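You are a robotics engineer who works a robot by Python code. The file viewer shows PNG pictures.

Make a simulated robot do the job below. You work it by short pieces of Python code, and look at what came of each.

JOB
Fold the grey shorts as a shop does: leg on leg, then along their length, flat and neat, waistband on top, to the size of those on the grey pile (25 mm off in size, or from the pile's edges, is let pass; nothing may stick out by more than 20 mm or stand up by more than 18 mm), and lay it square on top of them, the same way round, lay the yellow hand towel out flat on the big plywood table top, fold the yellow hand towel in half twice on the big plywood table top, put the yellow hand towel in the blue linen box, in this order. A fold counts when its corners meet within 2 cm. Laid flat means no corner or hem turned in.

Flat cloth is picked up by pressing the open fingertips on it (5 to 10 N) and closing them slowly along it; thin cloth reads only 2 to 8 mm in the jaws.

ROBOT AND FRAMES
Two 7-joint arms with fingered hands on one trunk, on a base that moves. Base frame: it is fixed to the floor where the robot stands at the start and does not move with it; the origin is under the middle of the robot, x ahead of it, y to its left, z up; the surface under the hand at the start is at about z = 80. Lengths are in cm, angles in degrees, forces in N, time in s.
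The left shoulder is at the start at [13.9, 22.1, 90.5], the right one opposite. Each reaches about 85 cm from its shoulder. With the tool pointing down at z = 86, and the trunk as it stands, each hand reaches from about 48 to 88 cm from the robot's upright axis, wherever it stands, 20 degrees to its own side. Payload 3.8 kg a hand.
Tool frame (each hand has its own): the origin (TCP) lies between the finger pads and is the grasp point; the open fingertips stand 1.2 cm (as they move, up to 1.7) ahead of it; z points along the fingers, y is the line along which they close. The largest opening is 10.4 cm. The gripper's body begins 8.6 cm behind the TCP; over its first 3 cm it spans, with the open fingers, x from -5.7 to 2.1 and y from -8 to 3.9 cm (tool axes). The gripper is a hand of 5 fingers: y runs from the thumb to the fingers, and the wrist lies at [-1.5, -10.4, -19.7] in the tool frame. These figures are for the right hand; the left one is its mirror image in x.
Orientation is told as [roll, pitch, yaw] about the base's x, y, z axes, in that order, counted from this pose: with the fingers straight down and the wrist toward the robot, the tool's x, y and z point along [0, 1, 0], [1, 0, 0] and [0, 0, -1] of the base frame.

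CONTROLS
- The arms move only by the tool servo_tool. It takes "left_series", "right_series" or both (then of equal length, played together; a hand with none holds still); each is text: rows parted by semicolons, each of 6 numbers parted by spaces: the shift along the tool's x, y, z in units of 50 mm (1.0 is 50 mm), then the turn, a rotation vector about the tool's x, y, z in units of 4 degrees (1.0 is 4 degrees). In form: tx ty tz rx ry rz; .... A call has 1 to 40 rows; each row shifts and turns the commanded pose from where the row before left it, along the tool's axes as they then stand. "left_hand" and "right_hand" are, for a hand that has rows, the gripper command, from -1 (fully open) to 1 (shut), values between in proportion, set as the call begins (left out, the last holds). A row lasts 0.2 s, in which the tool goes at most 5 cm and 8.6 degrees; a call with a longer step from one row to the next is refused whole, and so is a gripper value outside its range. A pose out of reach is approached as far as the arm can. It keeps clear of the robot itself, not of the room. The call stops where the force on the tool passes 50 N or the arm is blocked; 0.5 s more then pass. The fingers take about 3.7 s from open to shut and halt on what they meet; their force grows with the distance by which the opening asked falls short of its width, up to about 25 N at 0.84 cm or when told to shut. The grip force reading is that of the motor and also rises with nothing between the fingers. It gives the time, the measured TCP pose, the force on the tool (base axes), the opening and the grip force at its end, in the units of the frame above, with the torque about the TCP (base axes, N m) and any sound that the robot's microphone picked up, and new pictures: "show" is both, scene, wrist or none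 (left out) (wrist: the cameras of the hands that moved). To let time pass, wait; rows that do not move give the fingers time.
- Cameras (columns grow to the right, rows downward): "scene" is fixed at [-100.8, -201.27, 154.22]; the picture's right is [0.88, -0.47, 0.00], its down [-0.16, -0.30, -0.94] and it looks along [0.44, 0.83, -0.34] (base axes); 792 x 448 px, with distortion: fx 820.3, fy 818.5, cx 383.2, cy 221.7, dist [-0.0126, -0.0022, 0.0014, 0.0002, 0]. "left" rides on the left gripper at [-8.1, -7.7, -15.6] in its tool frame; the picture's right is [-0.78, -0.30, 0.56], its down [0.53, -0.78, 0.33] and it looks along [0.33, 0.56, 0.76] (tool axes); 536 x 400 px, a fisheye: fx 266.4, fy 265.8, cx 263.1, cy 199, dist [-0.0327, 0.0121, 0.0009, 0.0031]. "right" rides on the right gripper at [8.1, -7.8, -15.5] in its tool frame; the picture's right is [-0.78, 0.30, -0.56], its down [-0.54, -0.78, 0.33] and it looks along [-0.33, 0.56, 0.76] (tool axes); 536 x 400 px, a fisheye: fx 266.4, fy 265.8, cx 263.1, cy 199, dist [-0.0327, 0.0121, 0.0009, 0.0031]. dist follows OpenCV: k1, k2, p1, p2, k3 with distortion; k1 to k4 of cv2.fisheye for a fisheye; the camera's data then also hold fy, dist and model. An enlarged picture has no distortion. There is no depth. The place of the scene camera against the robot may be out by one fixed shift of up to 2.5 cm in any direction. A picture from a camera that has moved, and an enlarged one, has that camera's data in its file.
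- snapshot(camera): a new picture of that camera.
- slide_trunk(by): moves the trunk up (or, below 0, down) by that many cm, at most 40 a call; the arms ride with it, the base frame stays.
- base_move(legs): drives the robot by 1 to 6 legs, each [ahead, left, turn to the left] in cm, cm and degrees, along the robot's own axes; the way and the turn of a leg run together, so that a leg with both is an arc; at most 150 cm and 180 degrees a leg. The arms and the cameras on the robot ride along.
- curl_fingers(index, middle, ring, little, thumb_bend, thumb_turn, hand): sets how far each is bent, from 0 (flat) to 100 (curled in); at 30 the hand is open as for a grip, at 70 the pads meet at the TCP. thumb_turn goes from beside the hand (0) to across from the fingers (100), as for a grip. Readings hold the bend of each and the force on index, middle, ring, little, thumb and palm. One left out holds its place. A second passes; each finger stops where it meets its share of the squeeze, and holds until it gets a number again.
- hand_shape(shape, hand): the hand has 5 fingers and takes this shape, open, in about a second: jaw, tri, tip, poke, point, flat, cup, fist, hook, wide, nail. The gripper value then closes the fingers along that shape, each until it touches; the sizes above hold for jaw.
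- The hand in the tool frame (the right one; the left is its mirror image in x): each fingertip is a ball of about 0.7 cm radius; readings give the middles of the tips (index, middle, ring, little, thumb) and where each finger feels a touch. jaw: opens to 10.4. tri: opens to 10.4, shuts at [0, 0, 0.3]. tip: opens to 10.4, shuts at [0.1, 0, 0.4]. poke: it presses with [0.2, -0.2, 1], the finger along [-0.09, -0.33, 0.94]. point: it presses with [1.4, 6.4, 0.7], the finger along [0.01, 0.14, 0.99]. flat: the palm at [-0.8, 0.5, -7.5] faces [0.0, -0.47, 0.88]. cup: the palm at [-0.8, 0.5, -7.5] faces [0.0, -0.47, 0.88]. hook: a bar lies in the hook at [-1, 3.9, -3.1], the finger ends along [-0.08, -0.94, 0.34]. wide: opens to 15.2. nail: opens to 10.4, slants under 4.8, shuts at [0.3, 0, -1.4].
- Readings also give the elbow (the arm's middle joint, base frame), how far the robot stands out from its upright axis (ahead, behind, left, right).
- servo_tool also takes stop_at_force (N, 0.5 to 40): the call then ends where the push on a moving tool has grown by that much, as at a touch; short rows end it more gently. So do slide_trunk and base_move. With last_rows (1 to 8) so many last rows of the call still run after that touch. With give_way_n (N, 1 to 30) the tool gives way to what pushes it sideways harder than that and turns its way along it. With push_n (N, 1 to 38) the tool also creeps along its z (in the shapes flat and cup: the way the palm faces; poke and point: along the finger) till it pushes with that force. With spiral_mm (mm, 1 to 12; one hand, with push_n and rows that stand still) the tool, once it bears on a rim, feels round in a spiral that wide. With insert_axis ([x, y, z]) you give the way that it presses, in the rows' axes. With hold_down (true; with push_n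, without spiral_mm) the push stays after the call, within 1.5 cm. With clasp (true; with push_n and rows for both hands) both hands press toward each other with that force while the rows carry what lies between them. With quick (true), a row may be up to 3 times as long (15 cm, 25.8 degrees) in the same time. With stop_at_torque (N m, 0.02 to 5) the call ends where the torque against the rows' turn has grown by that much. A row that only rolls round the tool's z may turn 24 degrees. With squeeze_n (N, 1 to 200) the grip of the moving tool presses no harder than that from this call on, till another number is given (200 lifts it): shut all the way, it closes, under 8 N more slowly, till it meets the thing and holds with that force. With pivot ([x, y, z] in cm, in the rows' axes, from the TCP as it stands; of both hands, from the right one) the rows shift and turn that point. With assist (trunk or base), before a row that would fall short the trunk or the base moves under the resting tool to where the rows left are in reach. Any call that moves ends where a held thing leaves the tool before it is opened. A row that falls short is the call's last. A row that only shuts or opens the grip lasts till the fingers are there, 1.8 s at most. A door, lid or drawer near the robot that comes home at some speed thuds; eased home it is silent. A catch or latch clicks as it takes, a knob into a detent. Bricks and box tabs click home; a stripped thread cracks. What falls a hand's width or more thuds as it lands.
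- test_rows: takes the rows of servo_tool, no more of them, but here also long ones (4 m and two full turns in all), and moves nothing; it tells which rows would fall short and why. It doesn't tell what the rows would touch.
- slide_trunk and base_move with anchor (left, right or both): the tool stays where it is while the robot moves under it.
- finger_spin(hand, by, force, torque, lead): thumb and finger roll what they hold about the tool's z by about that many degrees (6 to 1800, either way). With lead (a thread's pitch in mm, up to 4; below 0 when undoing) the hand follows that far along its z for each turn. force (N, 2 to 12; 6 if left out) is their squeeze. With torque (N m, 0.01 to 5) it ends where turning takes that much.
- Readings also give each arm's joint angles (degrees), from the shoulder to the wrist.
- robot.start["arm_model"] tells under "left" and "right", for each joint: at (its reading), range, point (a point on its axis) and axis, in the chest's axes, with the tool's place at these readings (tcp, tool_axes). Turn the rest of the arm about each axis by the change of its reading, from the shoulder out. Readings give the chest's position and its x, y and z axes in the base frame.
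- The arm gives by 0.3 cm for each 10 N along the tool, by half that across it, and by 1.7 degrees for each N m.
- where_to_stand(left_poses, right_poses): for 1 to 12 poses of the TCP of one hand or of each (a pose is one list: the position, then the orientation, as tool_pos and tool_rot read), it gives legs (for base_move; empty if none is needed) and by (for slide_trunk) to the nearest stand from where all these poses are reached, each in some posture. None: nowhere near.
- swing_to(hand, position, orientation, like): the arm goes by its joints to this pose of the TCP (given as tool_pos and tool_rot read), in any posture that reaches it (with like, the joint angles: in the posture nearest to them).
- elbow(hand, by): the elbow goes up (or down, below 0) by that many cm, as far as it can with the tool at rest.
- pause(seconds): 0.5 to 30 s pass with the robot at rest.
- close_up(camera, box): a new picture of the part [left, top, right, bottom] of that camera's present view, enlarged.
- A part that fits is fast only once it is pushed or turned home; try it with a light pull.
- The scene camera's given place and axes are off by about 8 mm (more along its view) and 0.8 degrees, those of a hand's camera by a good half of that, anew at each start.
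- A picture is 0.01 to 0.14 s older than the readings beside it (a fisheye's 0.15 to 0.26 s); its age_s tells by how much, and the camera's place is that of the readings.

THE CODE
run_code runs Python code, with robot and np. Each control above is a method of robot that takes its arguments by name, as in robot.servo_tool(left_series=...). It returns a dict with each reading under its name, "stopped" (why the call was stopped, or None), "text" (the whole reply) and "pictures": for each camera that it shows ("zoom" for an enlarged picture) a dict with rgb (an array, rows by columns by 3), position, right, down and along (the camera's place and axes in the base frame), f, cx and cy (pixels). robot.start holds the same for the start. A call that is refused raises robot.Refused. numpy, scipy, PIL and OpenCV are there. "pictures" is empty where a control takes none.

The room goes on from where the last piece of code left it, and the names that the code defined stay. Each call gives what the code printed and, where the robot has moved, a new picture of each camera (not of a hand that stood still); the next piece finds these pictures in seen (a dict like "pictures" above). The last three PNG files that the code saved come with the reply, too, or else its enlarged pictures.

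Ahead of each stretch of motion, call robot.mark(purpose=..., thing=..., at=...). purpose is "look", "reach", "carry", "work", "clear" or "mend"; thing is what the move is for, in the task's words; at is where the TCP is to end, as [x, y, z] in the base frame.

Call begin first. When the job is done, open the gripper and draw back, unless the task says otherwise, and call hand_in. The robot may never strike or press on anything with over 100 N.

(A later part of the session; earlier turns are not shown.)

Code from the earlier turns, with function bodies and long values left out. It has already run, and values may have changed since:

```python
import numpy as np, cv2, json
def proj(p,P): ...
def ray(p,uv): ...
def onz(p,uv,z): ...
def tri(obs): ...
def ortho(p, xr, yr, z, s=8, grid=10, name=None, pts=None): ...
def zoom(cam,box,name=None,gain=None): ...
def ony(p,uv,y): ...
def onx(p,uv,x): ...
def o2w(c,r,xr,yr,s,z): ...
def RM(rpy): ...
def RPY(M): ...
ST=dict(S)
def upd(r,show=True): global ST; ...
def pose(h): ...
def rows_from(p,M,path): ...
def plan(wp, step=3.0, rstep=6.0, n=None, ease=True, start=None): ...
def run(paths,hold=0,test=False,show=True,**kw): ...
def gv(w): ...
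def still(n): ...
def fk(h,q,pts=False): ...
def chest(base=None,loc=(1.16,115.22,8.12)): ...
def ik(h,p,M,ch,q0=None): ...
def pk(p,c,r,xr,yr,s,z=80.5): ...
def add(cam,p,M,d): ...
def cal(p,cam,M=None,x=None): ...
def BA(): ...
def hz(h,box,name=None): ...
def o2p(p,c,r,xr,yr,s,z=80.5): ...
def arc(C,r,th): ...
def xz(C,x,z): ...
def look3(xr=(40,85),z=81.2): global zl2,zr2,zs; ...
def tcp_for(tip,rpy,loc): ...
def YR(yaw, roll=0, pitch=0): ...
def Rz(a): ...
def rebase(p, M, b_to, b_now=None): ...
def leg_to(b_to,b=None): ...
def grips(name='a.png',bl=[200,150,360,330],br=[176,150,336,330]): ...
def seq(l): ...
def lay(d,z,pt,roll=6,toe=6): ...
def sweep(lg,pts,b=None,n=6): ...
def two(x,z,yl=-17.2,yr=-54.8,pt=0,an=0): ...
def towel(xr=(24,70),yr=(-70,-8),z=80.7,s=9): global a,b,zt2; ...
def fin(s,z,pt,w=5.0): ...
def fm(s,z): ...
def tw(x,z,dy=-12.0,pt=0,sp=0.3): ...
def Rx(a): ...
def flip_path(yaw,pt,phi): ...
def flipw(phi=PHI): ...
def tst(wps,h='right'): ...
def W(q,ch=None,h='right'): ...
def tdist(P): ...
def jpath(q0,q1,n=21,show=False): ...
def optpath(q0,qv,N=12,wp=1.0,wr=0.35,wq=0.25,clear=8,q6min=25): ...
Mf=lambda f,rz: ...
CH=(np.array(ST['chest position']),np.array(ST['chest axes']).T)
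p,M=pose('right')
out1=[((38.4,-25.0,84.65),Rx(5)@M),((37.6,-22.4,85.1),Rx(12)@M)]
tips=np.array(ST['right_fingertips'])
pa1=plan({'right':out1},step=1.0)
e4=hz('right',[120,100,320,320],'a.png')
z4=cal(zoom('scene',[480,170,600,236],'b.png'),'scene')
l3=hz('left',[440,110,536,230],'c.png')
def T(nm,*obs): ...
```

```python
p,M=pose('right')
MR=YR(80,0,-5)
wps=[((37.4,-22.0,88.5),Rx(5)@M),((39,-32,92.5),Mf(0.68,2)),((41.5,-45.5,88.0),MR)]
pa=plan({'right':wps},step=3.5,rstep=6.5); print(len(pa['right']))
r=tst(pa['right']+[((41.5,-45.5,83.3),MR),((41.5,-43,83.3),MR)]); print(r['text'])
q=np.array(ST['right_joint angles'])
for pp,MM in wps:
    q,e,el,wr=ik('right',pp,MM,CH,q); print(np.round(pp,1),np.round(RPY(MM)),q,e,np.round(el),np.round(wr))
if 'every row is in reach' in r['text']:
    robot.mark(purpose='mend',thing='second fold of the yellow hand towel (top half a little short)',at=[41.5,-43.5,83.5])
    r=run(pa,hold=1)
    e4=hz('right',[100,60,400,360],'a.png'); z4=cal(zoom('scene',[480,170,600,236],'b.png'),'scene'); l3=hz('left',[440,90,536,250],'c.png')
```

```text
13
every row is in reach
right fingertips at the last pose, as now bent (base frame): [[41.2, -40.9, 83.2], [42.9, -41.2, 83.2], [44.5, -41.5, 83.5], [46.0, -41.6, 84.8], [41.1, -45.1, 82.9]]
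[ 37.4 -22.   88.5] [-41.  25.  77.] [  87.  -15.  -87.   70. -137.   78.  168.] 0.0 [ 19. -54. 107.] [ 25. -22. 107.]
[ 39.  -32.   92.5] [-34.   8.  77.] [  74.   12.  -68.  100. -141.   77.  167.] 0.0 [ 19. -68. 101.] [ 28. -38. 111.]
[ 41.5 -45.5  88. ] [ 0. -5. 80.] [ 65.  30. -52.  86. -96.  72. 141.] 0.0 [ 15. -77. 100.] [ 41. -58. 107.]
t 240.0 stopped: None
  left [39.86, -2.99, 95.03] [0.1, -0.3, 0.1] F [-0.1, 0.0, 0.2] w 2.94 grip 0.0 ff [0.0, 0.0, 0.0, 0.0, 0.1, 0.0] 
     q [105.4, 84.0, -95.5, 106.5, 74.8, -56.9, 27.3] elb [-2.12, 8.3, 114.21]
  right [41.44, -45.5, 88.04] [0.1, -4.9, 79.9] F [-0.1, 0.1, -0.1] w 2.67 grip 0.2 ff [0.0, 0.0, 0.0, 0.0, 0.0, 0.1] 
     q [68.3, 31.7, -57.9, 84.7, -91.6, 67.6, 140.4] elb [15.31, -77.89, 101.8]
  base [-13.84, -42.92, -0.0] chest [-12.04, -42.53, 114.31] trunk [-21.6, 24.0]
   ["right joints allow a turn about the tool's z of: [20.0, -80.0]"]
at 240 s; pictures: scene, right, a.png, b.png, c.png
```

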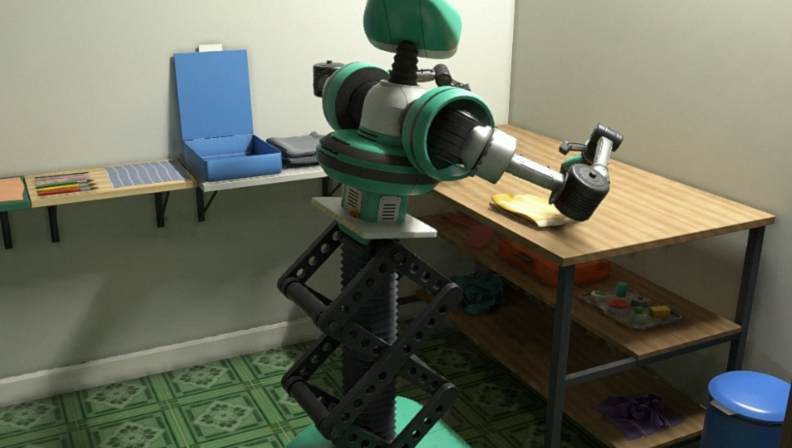

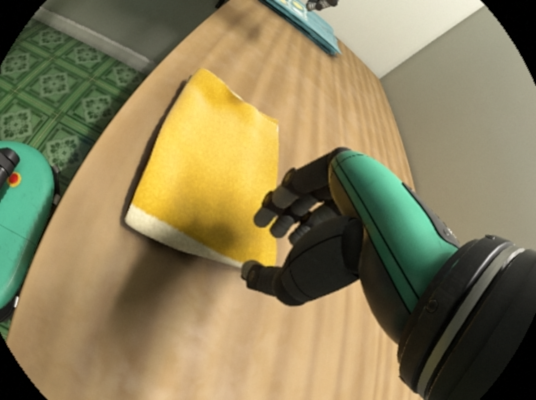

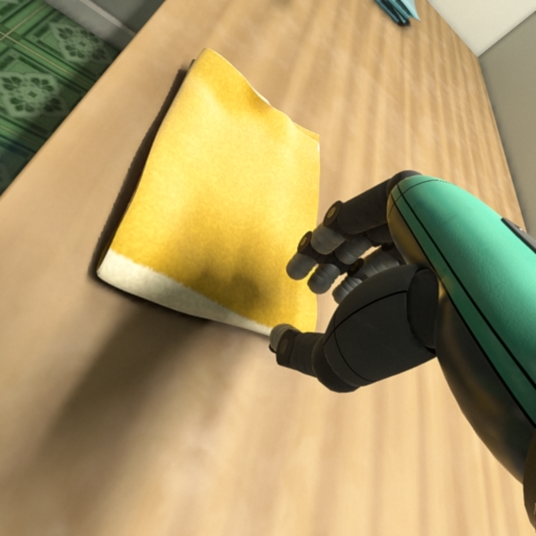

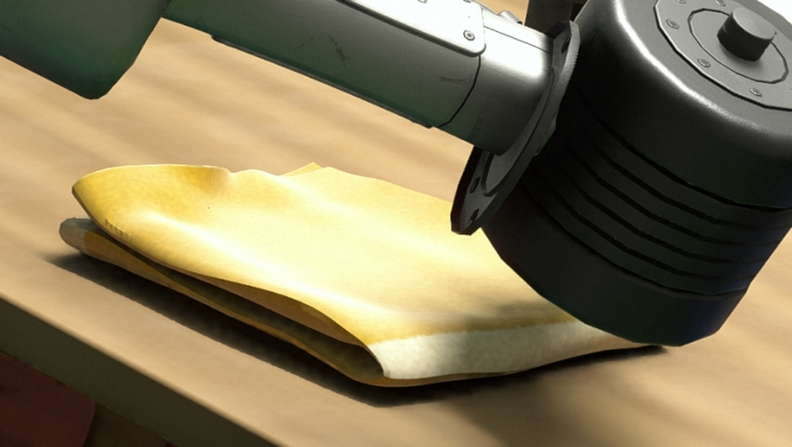

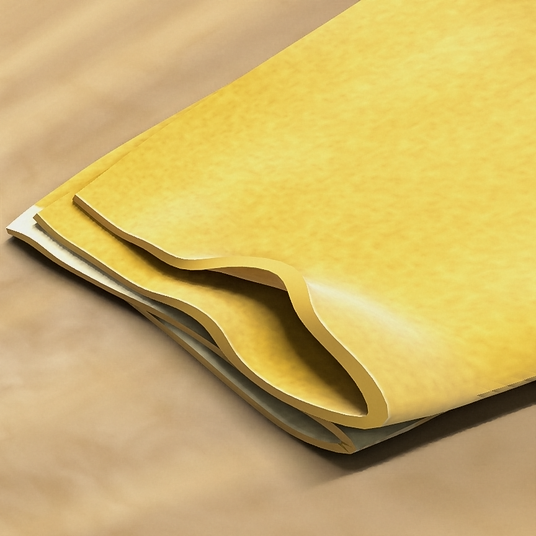

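```python
for u in ((97,272),(150,302),(200,318),(240,327),(270,337)): print(u,np.round(onz(e4,u,81.4),1))
for u in ((110,252),(160,275),(200,298),(240,317),(270,328),(316,330)): print('stripe top',u,np.round(onz(e4,u,82.4),1))
ortho(e4,(26,52),(-52,-18),82.0,20,name='a.png',grid=5)
tips=np.array(ST['right_fingertips']); print(np.round(tips@MR.T,2))
l0=l3
```

```text
(97, 272) [ 32.3 -45.   81.4]
(150, 302) [ 35.6 -45.8  81.4]
(200, 318) [ 38.9 -45.8  81.4]
(240, 327) [ 41.8 -45.5  81.4]
(270, 337) [ 44.3 -45.5  81.4]
stripe top (110, 252) [ 32.4 -44.   82.4]
stripe top (160, 275) [ 35.4 -44.3  82.4]
stripe top (200, 298) [ 38.2 -44.9  82.4]
stripe top (240, 317) [ 41.2 -45.2  82.4]
stripe top (270, 328) [ 43.6 -45.3  82.4]
stripe top (316, 330) [ 47.6 -44.2  82.4]
[[-0.26  2.15 -0.2 ]
 [ 1.42  1.81 -0.23]
 [ 2.99  1.51  0.26]
 [ 4.47  1.42  1.38]
 [-0.37 -2.02 -0.52]]
at 240 s; pictures: a.png
```

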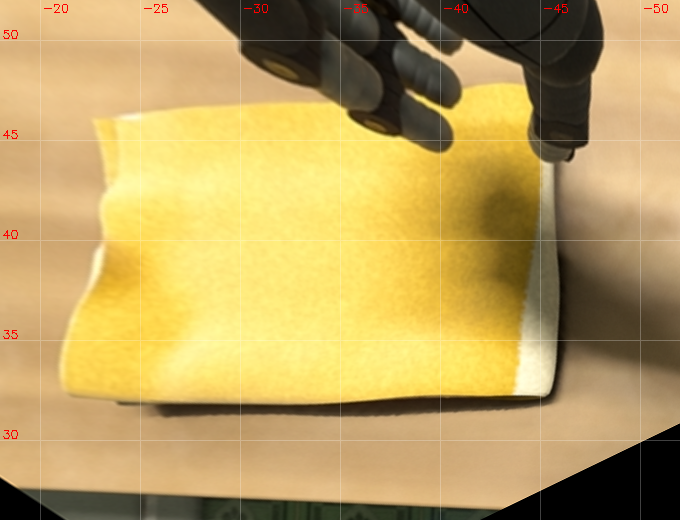

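```python
pa=plan({'right':[((42.0,-46.1,83.3),MR)]},step=1.2)
r=run(pa,hold=2,right_hand=gv(3.6))
l1=hz('left',[440,90,536,250],'a.png'); e4=hz('right',[180,150,360,330],'b.png')
```

```text
t 241.6 stopped: None
  left [39.87, -2.98, 95.02] [0.1, -0.3, 0.1] F [0.1, 0.1, 0.3] w 2.94 grip 0.0 ff [0.0, 0.1, 0.1, 0.1, 0.0, 0.0] 
     q [105.4, 84.0, -95.5, 106.5, 74.8, -56.9, 27.3] elb [-2.12, 8.3, 114.21]
  right [42.07, -46.04, 83.34] [0.0, -4.9, 79.9] F [0.0, 0.2, 0.2] w 3.54 grip 0.2 ff [0.1, 0.1, 0.0, 0.0, 0.0, 0.0] 
     q [64.8, 30.7, -58.9, 80.3, -92.0, 64.2, 135.0] elb [14.69, -77.4, 100.3]
  base [-13.84, -42.91, -0.0] chest [-12.04, -42.52, 114.31] trunk [-21.6, 24.0]
   ["right joints allow a turn about the tool's z of: [20.0, -70.0]"]
at 242 s; pictures: scene, right, a.png, b.png
```

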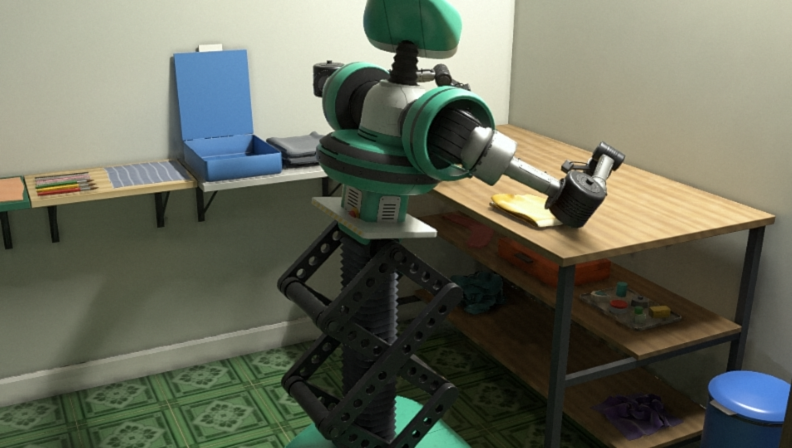

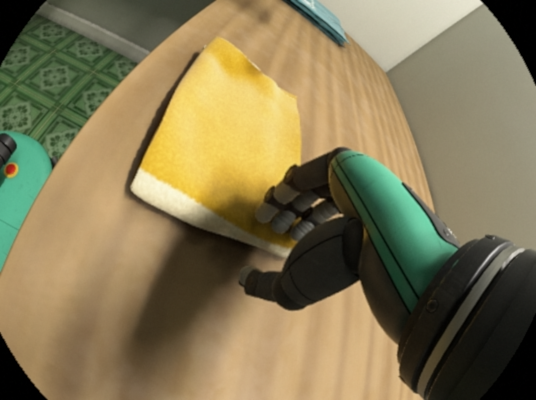

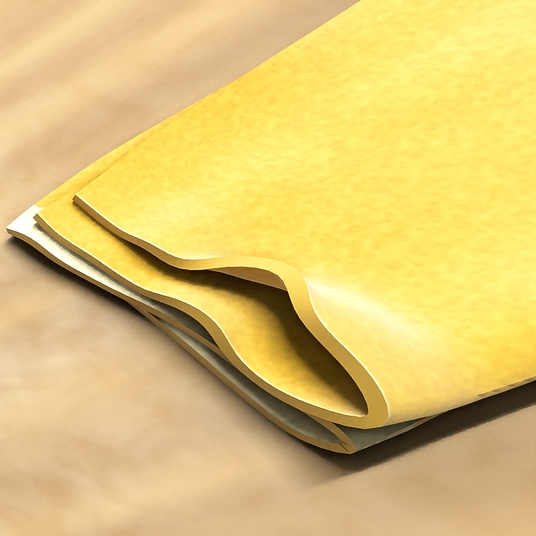

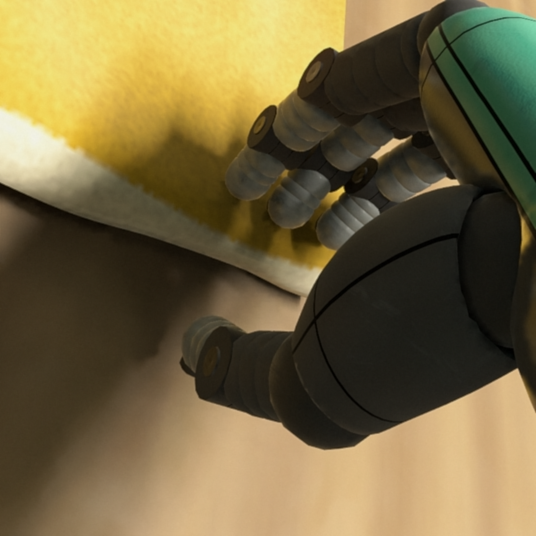

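```python
pa=plan({'right':[((42.0,-45.7,83.1),MR),((42.1,-44.6,83.05),MR)]},n=6,ease=False)
r=run(pa,hold=2)
l1=hz('left',[440,90,536,250],'a.png'); e4=hz('right',[180,150,360,330],'b.png')
```

```text
t 243.3 stopped: None
  left [39.87, -2.98, 95.02] [0.1, -0.3, 0.1] F [0.2, 0.0, 0.3] w 2.94 grip 0.0 ff [0.0, 0.1, 0.1, 0.1, 0.1, 0.1] 
     q [105.4, 84.0, -95.5, 106.5, 74.8, -56.9, 27.3] elb [-2.12, 8.3, 114.21]
  right [42.09, -44.66, 82.99] [0.0, -4.9, 79.9] F [-0.2, -0.2, 0.1] w 3.54 grip 0.0 ff [0.0, 0.0, 0.1, 0.0, 0.0, 0.2] 
     q [65.1, 28.8, -59.7, 79.3, -93.1, 63.5, 135.9] elb [15.1, -76.52, 100.08]
  base [-13.84, -42.91, -0.0] chest [-12.04, -42.52, 114.31] trunk [-21.6, 24.0]
   ["right joints allow a turn about the tool's z of: [20.0, -70.0]"]
at 243 s; pictures: scene, right, a.png, b.png
```

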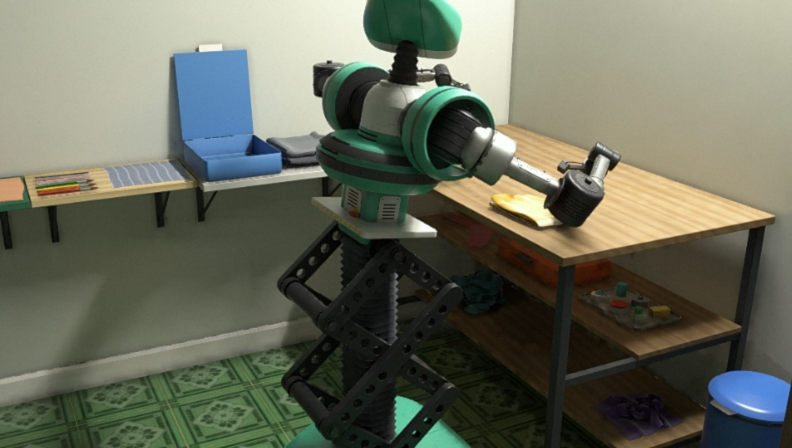

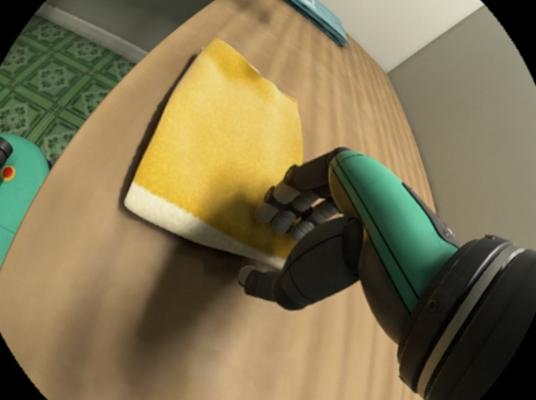

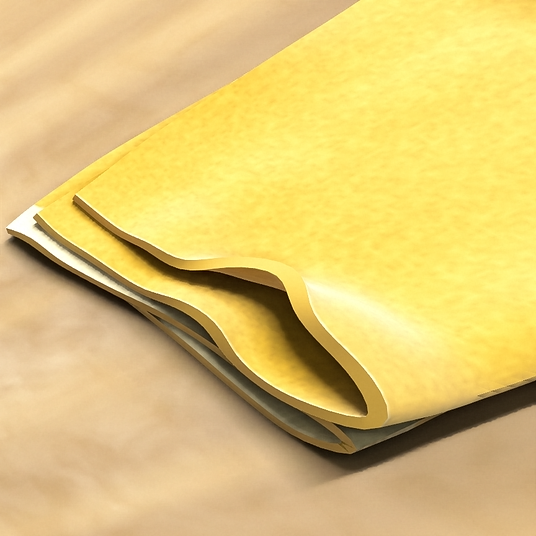

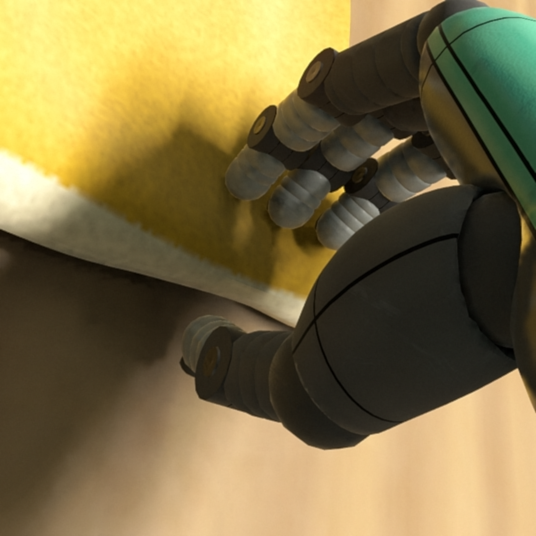

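```python
r=upd(robot.servo_tool(right_series=still(4),push_n=1.2))
e4=hz('right',[180,150,360,330],'c.png')
p,M=pose('right')
pa=plan({'right':[(p+[0,1.1,0],M)]},n=5,ease=False)
r=run(pa,hold=2)
l1=hz('left',[440,90,536,250],'a.png'); e4=hz('right',[180,150,360,330],'b.png')
```

```text
t 244.3 stopped: None
  left [39.86, -2.99, 95.02] [0.1, -0.3, 0.1] F [0.1, 0.1, 0.3] w 2.94 grip 0.0 ff [0.1, 0.0, 0.1, 0.0, 0.0, 0.0] 
     q [105.4, 84.0, -95.5, 106.5, 74.8, -56.9, 27.3] elb [-2.12, 8.3, 114.21]
  right [42.13, -44.68, 82.86] [0.0, -4.9, 79.8] F [-0.3, -0.1, 0.4] w 3.57 grip 0.0 ff [0.1, 0.1, 0.0, 0.1, 0.2, 0.0] 
     q [65.0, 28.7, -59.7, 79.2, -93.1, 63.4, 135.7] elb [15.01, -76.52, 100.09]
  base [-13.84, -42.92, -0.0] chest [-12.04, -42.53, 114.31] trunk [-21.6, 24.0]
   ["right joints allow a turn about the tool's z of: [20.0, -70.0]"]
t 245.8 stopped: None
  left [39.86, -2.99, 95.02] [0.1, -0.3, 0.1] F [0.1, 0.1, 0.2] w 2.94 grip 0.0 ff [0.0, 0.1, 0.0, 0.0, 0.0, 0.0] 
     q [105.4, 84.0, -95.5, 106.5, 74.8, -56.9, 27.3] elb [-2.12, 8.3, 114.21]
  right [42.1, -43.53, 82.82] [0.0, -4.9, 79.9] F [0.0, -0.2, 0.2] w 3.57 grip 0.1 ff [0.0, 0.0, 0.1, 0.1, 0.1, 0.0] 
     q [65.4, 27.3, -60.3, 78.6, -93.9, 63.0, 136.7] elb [15.4, -75.82, 100.01]
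  base [-13.84, -42.91, -0.0] chest [-12.04, -42.53, 114.31] trunk [-21.6, 24.0]
   ["right joints allow a turn about the tool's z of: [20.0, -60.0]"]
at 246 s; pictures: scene, right, c.png, a.png, b.png
```

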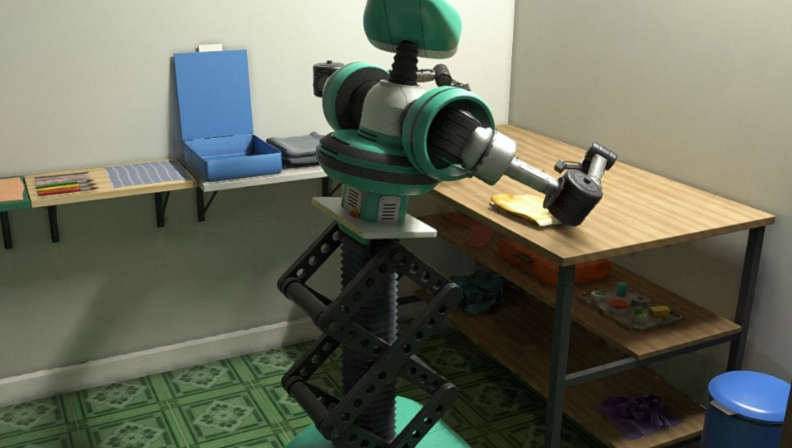

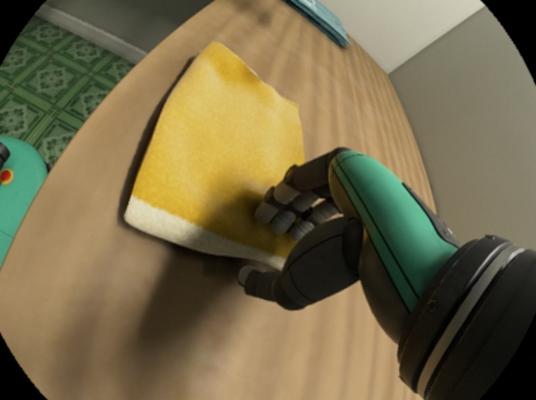

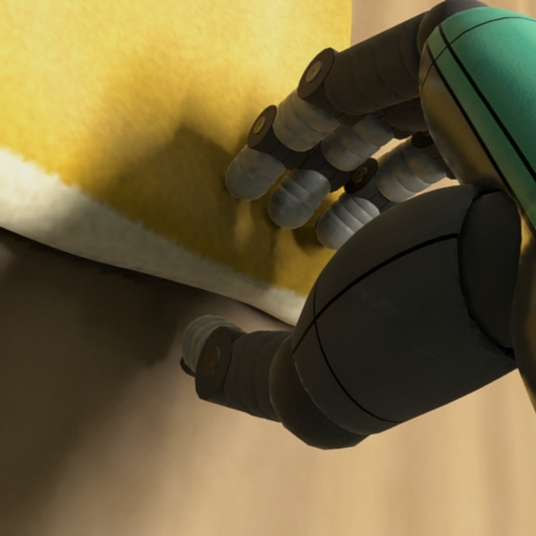

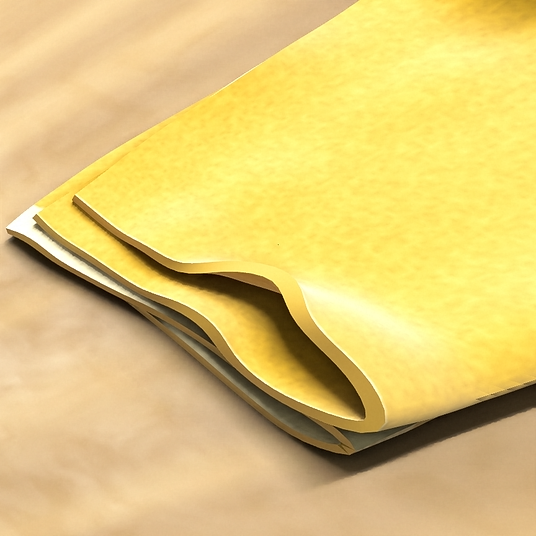

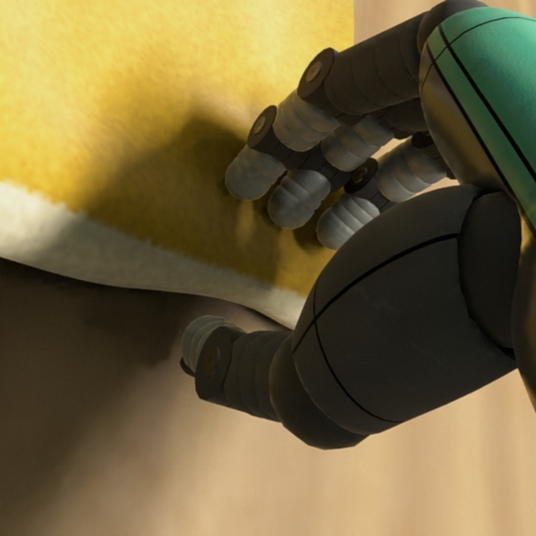

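```python
l2=hz('left',[455,40,536,200],'a.png'); e4=hz('right',[110,30,330,280],'b.png'); z4=cal(zoom('scene',[485,180,565,230],'c.png'),'scene')
```

```text
at 246 s; pictures: a.png, b.png, c.png
```

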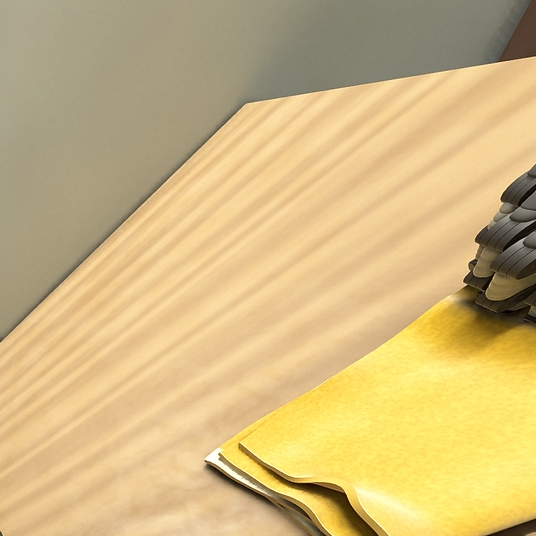

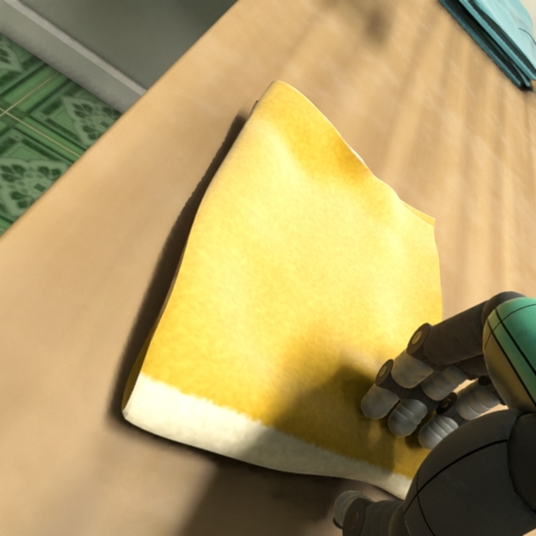

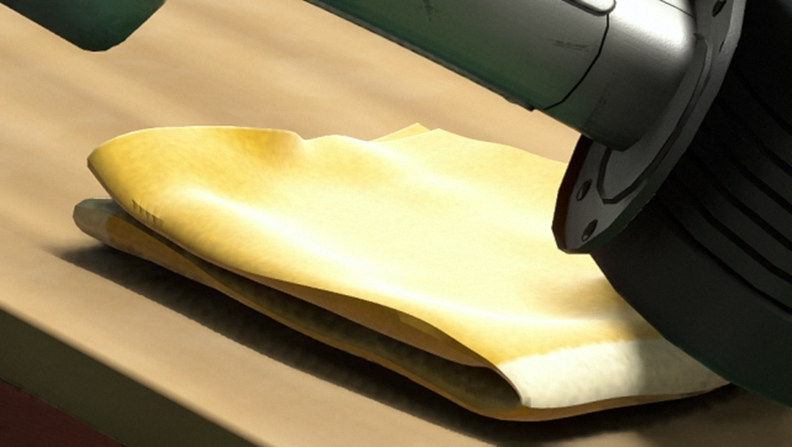

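```python
tips=np.array(ST['right_fingertips'])
def attip(c,M,idx=(0,1)):
    return np.array(c,float)-(tips[list(idx)]@M.T).mean(0)
MS=YR(75,0,9)
print(np.round(tips@MS.T,2))
p,M=pose('right'); c0=p+(tips[:2]@M.T).mean(0); print(c0)
wps=[(attip((42.8,-40.6,82.9),YR(78,0,7)),YR(78,0,7)),(attip((43.0,-35,82.95),MS),MS),(attip((43.2,-29.0,82.9),MS),MS)]
pa=plan({'right':wps},step=1.3,rstep=4); print(len(pa['right']))
r=tst(pa['right']+[(attip((43.2,-26.5,82.5),MS),MS)]); print(r['text'])
if 'every row is in reach' in r['text']:
    r=run(pa,hold=2)
    l1=hz('left',[440,90,536,250],'a.png'); e4=hz('right',[110,100,360,350],'b.png')
```

```text
[[-0.04  2.47 -0.75]
 [ 1.61  2.07 -0.77]
 [ 3.26  1.71 -0.44]
 [ 4.77  1.76  0.77]
 [-0.7  -2.5   0.1 ]]
[ 42.71 -41.09  82.66]
15
every row is in reach
right fingertips at the last pose, as now bent (base frame): [[42.3, -26.3, 82.6], [44.0, -26.7, 82.6], [45.5, -27.1, 83.0], [47.1, -27.0, 84.1], [41.6, -31.3, 83.4]]
t 249.3 stopped: None
  left [39.87, -2.99, 95.02] [0.1, -0.3, 0.1] F [-0.1, 0.0, 0.4] w 2.94 grip 0.1 ff [0.0, 0.0, 0.0, 0.1, 0.0, 0.0] 
     q [105.4, 84.0, -95.5, 106.5, 74.8, -56.9, 27.3] elb [-2.12, 8.3, 114.21]
  right [42.3, -31.24, 83.7] [-0.1, 8.9, 75.3] F [0.1, 0.2, 0.0] w 3.57 grip 0.0 ff [0.0, 0.0, 0.1, 0.1, 0.0, 0.0] 
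     q [77.2, 1.9, -70.1, 58.5, -106.6, 68.3, 154.6] elb [19.49, -62.82, 103.99]
  base [-13.84, -42.92, -0.0] chest [-12.04, -42.53, 114.31] trunk [-21.6, 24.0]
   ["right joints allow a turn about the tool's z of: [10.0, -30.0]"]
at 249 s; pictures: scene, right, a.png, b.png
```

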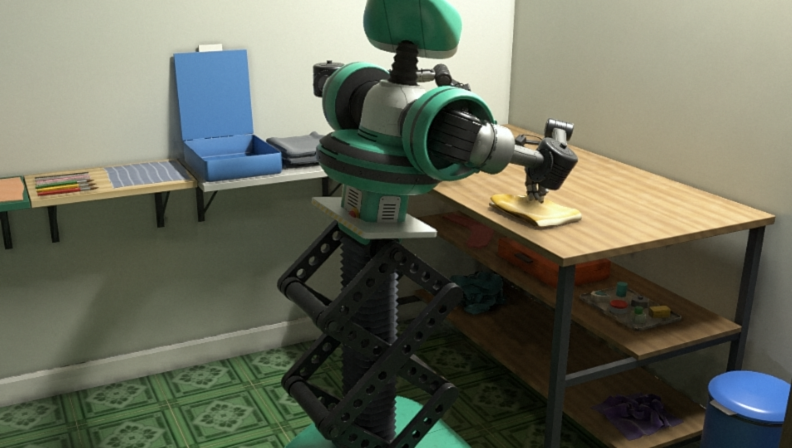

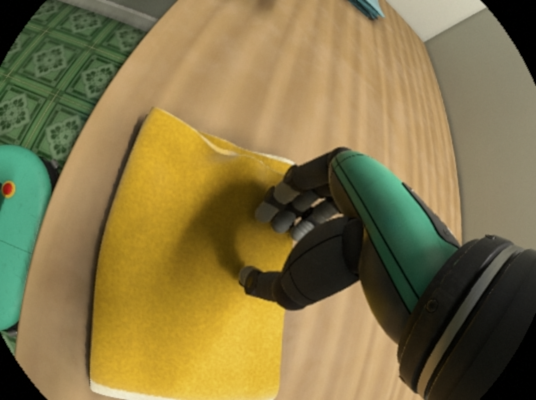

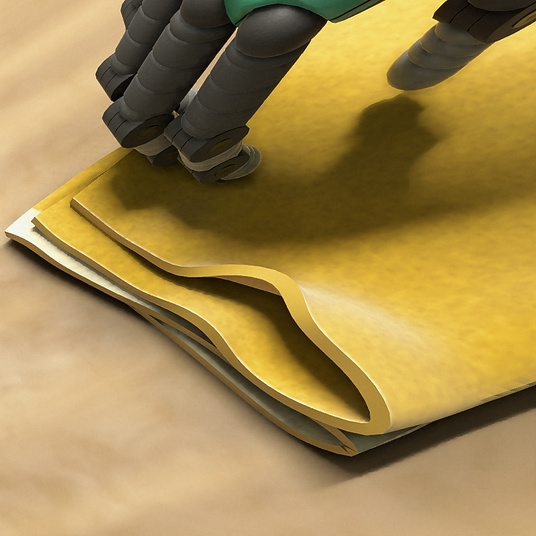

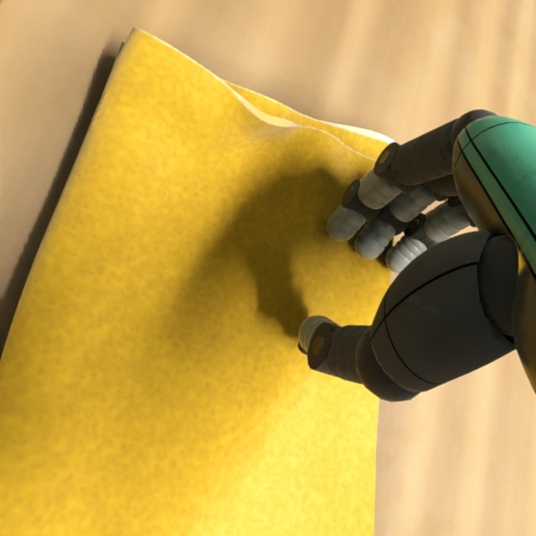

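```python
wps=[(attip((43.2,-28.9,82.58),MS),MS),(attip((43.35,-28.2,82.55),MS),MS),(attip((43.5,-27.5,82.55),MS),MS)]
pa=plan({'right':wps},n=7,ease=False)
r=run(pa,hold=2)
l2=hz('left',[440,90,536,250],'a.png'); e4=hz('right',[110,100,360,350],'b.png')
```

```text
t 251.6 stopped: None
  left [39.86, -2.98, 95.02] [0.1, -0.3, 0.1] F [-0.2, 0.1, 0.3] w 2.94 grip 0.0 ff [0.0, 0.0, 0.0, 0.0, 0.1, 0.1] 
     q [105.4, 84.0, -95.5, 106.5, 74.8, -56.9, 27.3] elb [-2.12, 8.3, 114.21]
  right [42.73, -29.81, 83.32] [-0.1, 8.9, 74.8] F [-0.5, -0.3, 0.6] w 3.48 grip 0.1 ff [0.1, 0.0, 0.1, 0.0, 0.0, 0.1] 
     q [77.8, -1.8, -70.3, 53.3, -106.8, 67.2, 153.7] elb [19.4, -60.99, 104.3]
  base [-13.84, -42.91, -0.0] chest [-12.05, -42.52, 114.31] trunk [-21.6, 24.0]
   ["right joints allow a turn about the tool's z of: [10.0, -20.0]"]
at 252 s; pictures: scene, right, a.png, b.png
```

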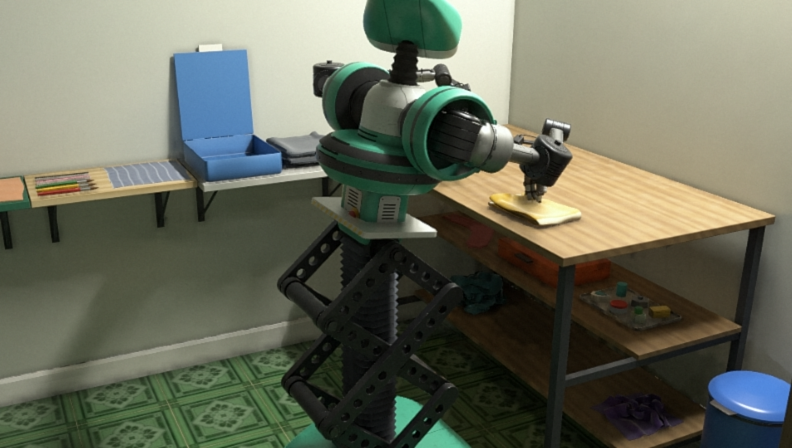

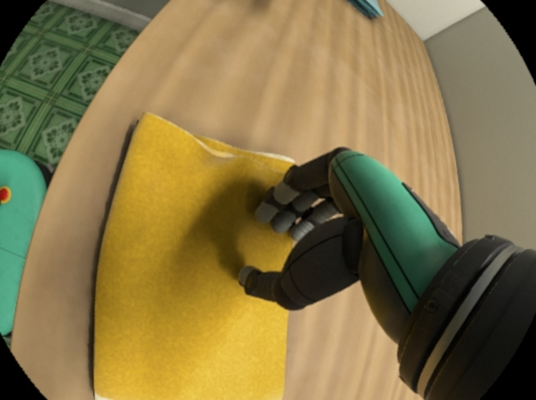

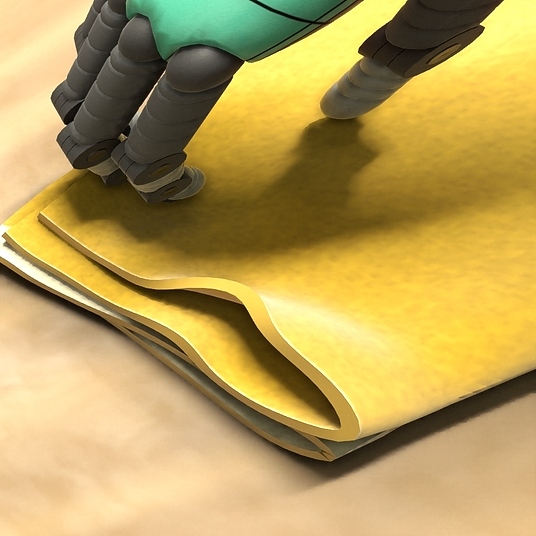

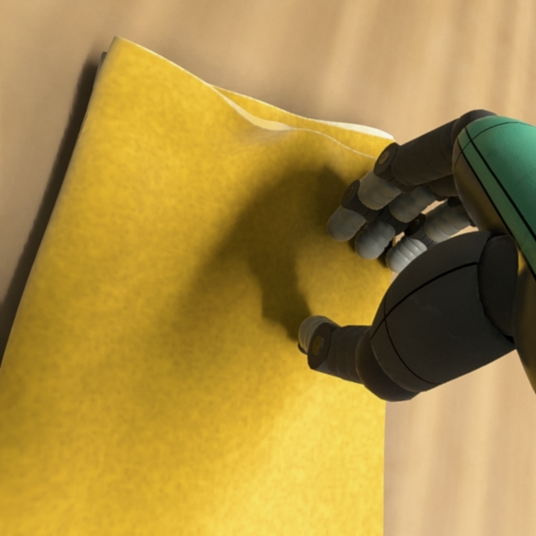

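```python
z4=cal(zoom('scene',[480,170,600,236],'a.png'),'scene'); e6=hz('right',[80,300,300,400],'b.png'); l4=hz('left',[425,130,485,190],'c.png')
```

```text
at 252 s; pictures: a.png, b.png, c.png
```

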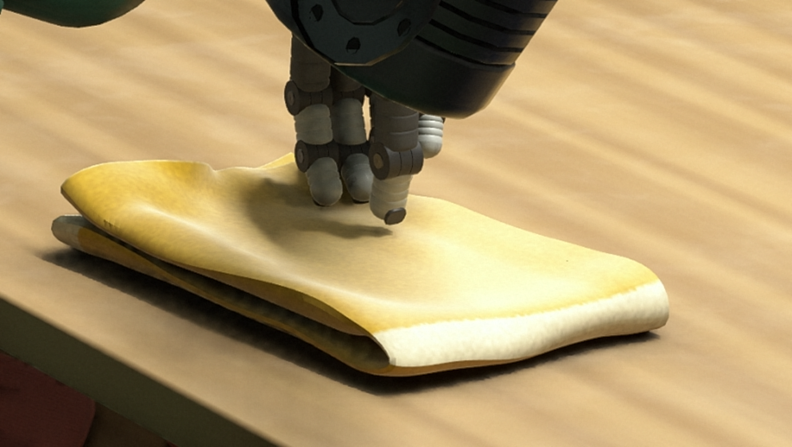

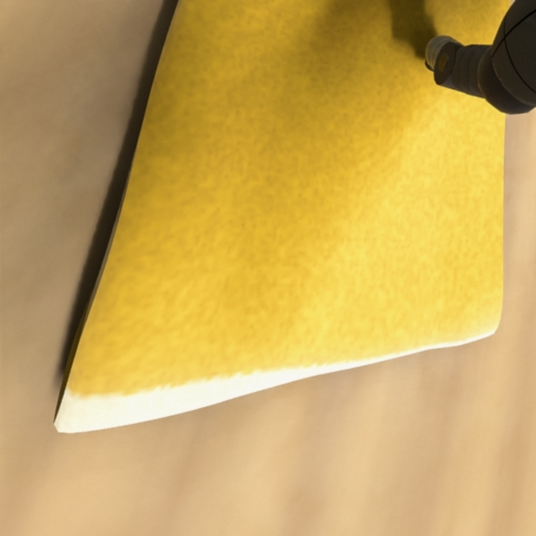

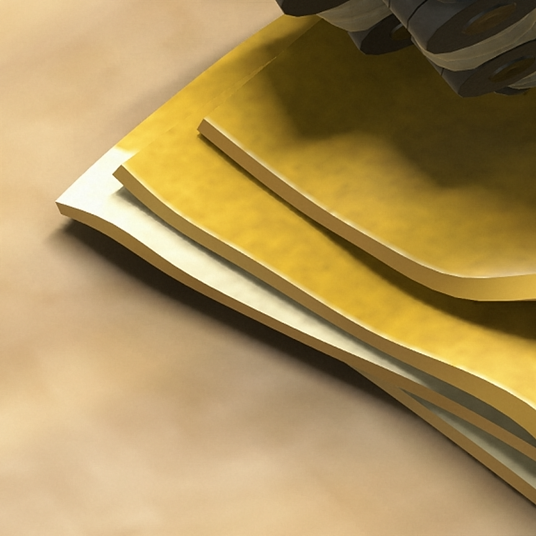

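```python
def match(pa_,pts,pb,poly):
    poly=np.array(poly,float); s=np.r_[0,np.cumsum(np.linalg.norm(np.diff(poly,axis=0),axis=1))]; ss=np.linspace(0,s[-1],150)
    PB=np.stack([np.interp(ss,s,poly[:,0]),np.interp(ss,s,poly[:,1])],1)
    for u in pts:
        best=min((tri([(pa_,u),(pb,v)])+(v,) for v in PB),key=lambda t:t[1][0]+1e-9)
        # several near-equal matches: take the middle one
        al=[(tri([(pa_,u),(pb,v)]),v) for v in PB]; m=min(a[0][1][0] for a in al); c=[a for a in al if a[0][1][0]<=m+0.005]; b=c[len(c)//2]
        print(u,np.round(b[0][0],1),m,np.round(b[1]))
print('L4'); match(l2,[(80,238),(120,267),(150,280),(200,278),(240,284),(262,302),(300,352),(345,398)],e4,[(118,37),(160,57),(205,84),(235,107),(258,125),(290,130),(320,133),(350,150),(375,160)])
print('L3'); match(l2,[(40,258),(100,293),(150,320),(185,342),(215,372),(260,405)],e4,[(130,42),(205,83),(240,94),(290,113),(330,124),(360,132),(388,141)])
l5=hz('left',[445,140,520,235],'a.png'); e7=hz('right',[160,100,300,200],'b.png')
```

```text
L4
(80, 238) [ 43.3 -23.7  83.1] 0.02 [359. 153.]
(120, 267) [ 41.2 -23.6  83.3] 0.01 [324. 135.]
(150, 280) [ 40.1 -23.9  83.3] 0.02 [302. 131.]
(200, 278) [ 39.  -24.5  84.2] 0.01 [286. 129.]
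(240, 284) [ 38.1 -24.9  84.5] 0.0 [267. 126.]
(262, 302) [ 37.2 -24.9  84.5] 0.01 [247. 116.]
(300, 352) [ 35.3 -24.3  84.5] 0.01 [202.  82.]
(345, 398) [ 33.5 -24.   84.5] 0.01 [157.  55.]
L3
(40, 258) [ 43.6 -22.2  82.6] 0.01 [363. 133.]
(100, 293) [ 40.8 -22.7  82.6] 0.02 [315. 120.]
(150, 320) [ 38.8 -23.   82.8] 0.01 [276. 108.]
(185, 342) [ 37.4 -23.1  82.9] 0.02 [248.  97.]
(215, 372) [ 36.  -23.1  82.5] 0.01 [214.  86.]
(260, 405) [ 34.4 -23.1  82.7] 0.01 [177.  68.]
at 252 s; pictures: a.png, b.png
```

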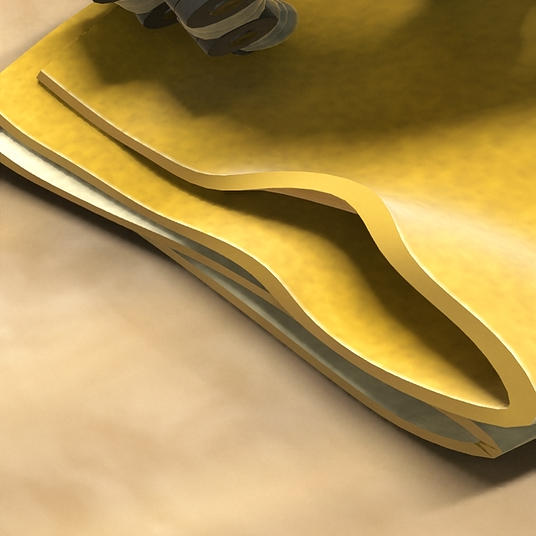

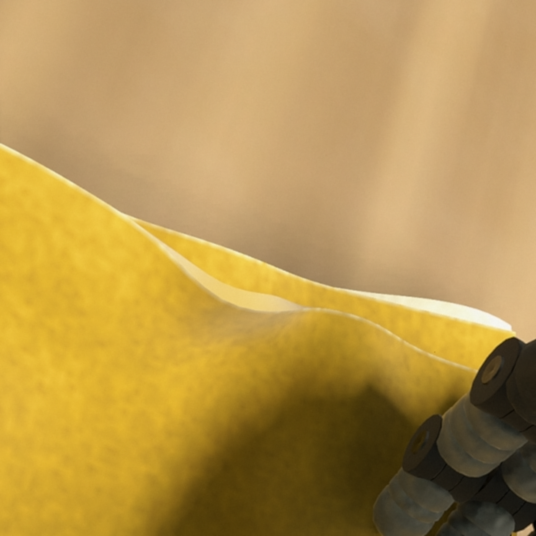

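```python
CH=(np.array(ST['chest position']),np.array(ST['chest axes']).T)
ML=YR(-70,0,-50); fl_=np.array([np.cos(np.radians(-70)),np.sin(np.radians(-70)),0])
lt=np.array(ST['left_fingertips']); print(lt); print(np.round(lt@ML.T,2))
TH=np.array([37.9,-25.8,83.45]); GL=TH-ML@lt[4]; print(GL)
lw=[((38.5,-9,93),YR(-30,0,-18)),(GL-8*fl_+[0,0,2.5],YR(-62,0,-43)),(GL-4.5*fl_+[0,0,0.3],ML)]
p,M=pose('right')
rw=[(p+[0,-1.5,4],M),((42,-42,91.5),YR(75,0,0)),((42,-48,93),YR(72,0,-5))]
q=np.array(ST['left_joint angles'])
for pp,MM in lw+[(GL,ML),(GL+[0,1.5,5],ML)]:
    q,e,el,wr=ik('left',pp,MM,CH,q); print(np.round(pp,1),np.round(RPY(MM)),q,e,np.round(el),np.round(wr))
pa=plan({'left':lw,'right':rw},step=2.5,rstep=6); print(len(pa['left']))
a={h+'_series':rows_from(*pose(h),list(pa[h])+([(GL,ML),(GL+[0,1.5,5],ML)] if h=='left' else [pa[h][-1]]*2)) for h in pa}
print(robot.test_rows(**a)['text'])
```

```text
[[-0.63  2.1   0.43]
 [ 1.13  2.14  0.37]
 [ 2.66  2.19  0.01]
 [ 4.24  2.26 -1.23]
 [ 0.   -2.21  0.25]]
[[-0.02 -1.79  1.33]
 [ 1.63 -1.17  1.4 ]
 [ 2.98 -0.42  1.67]
 [ 4.16  0.97  2.52]
 [-0.42  1.15 -1.85]]
[ 38.32 -26.95  85.3 ]
[38.5 -9.  93. ] [  0. -18. -30.] [ 92.  92. -92. 112. 104. -28. -20.] 0.0 [ -6.   9. 113.] [ 25.   0. 109.]
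[ 35.6 -19.4  87.8] [ -0. -43. -62.] [  7.  52.  -2.  99. 128. -55. -80.] 0.0 [-6.  3. 96.] [27. -0. 95.]
[ 36.8 -22.7  85.6] [ -0. -50. -70.] [ 16.  36.  -2.  87. 121. -70. -85.] 0.0 [-2. -3. 91.] [31. -2. 90.]
[ 38.3 -27.   85.3] [ -0. -50. -70.] [ 19.  29.  -3.  87. 113. -69. -82.] 0.0 [-1. -7. 89.] [32. -6. 90.]
[ 38.3 -25.5  90.3] [ -0. -50. -70.] [ 20.  30.   1.  92. 112. -71. -74.] 0.0 [-0. -6. 90.] [32. -4. 95.]
19
every row is in reach
left fingertips at the last pose, as now bent (base frame): [[38.4, -27.2, 91.7], [40.0, -26.7, 91.7], [41.5, -25.9, 92.1], [42.7, -24.5, 92.9], [38.0, -24.4, 88.5]]
right fingertips at the last pose, as now bent (base frame): [[42.3, -45.4, 92.7], [43.9, -46.0, 92.8], [45.4, -46.5, 93.2], [46.9, -46.8, 94.4], [41.3, -50.5, 92.5]]
at 252 s; pictures: scene
```

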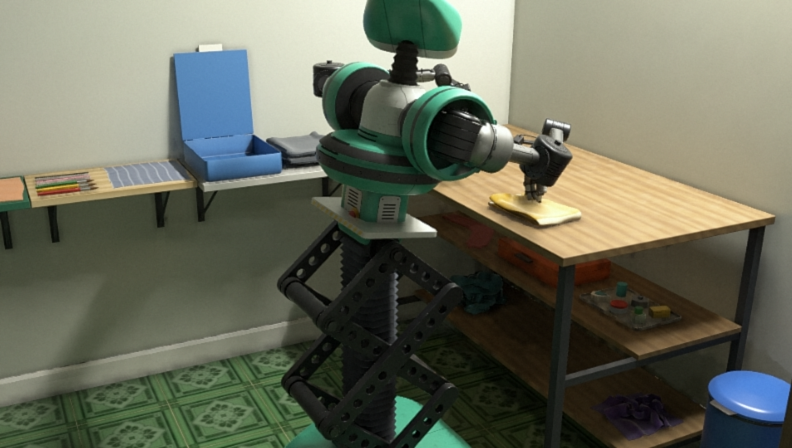

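```python
lw=[((38.5,-9,93.5),YR(-36,0,-10)),(GL-8*fl_+[0,0,3],YR(-64,0,-36)),(GL-4.5*fl_+[0,0,0.3],ML)]
pa=plan({'left':lw,'right':rw},step=2.5,rstep=6); print(len(pa['left']))
ext=[(GL,ML),(GL+[0,1.5,5],ML),(GL+[-1,6,2],ML),((36,-18,93),YR(-55,0,-20)),((36,-25,92),YR(-10,0,0)),((36,-34,88),YR(0,0,-15))]
a={h+'_series':rows_from(*pose(h),list(pa[h])+(ext if h=='left' else [pa[h][-1]]*3+[((40,-60,98),YR(55,0,-20))]*3)) for h in pa}
t=robot.test_rows(**a)['text']; print(t)
if 'every row is in reach' in t:
    robot.mark(purpose='mend',thing='top layer of the folded yellow hand towel',at=[float(v) for v in np.round(GL,1)])
    r=run(pa,hold=1)
    l6=hz('left',[160,130,400,350],'a.png'); e8=hz('right',[150,20,340,190],'b.png'); z4=cal(zoom('scene',[470,160,590,226],'c.png'),'scene')
```

```text
19
every row is in reach
left fingertips at the last pose, as now bent (base frame): [[38.3, -34.7, 88.3], [38.3, -33.0, 88.3], [38.3, -31.4, 88.7], [38.0, -29.8, 89.9], [34.1, -34.1, 87.3]]
right fingertips at the last pose, as now bent (base frame): [[41.1, -57.6, 98.4], [42.4, -58.6, 98.5], [43.7, -59.6, 98.9], [44.8, -60.6, 100.1], [38.8, -61.9, 96.8]]
t 256.0 stopped: None
  left [36.92, -22.79, 85.64] [-0.4, -50.1, -69.6] F [-0.3, 0.5, 0.3] w 2.94 grip 0.1 ff [0.0, 0.0, 0.1, 0.0, 0.0, 0.1] 
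     q [32.4, 62.0, -42.4, 87.0, 162.3, -54.4, -107.1] elb [0.09, 4.38, 100.48]
  right [42.14, -47.97, 93.08] [0.0, -4.9, 72.0] F [0.1, 0.4, 0.0] w 3.72 grip 0.0 ff [0.0, 0.0, 0.0, 0.1, 0.1, 0.0] 
     q [70.8, 35.8, -54.5, 89.8, -93.5, 69.8, 150.8] elb [14.89, -79.8, 103.52]
  base [-13.84, -42.91, -0.0] chest [-12.03, -42.54, 114.33] trunk [-21.6, 24.0]
   ["left joints allow a turn about the tool's z of: [110.0, -70.0]", "right joints allow a turn about the tool's z of: [10.0, -90.0]"]
at 256 s; pictures: scene, right, left, a.png, b.png, c.png
```

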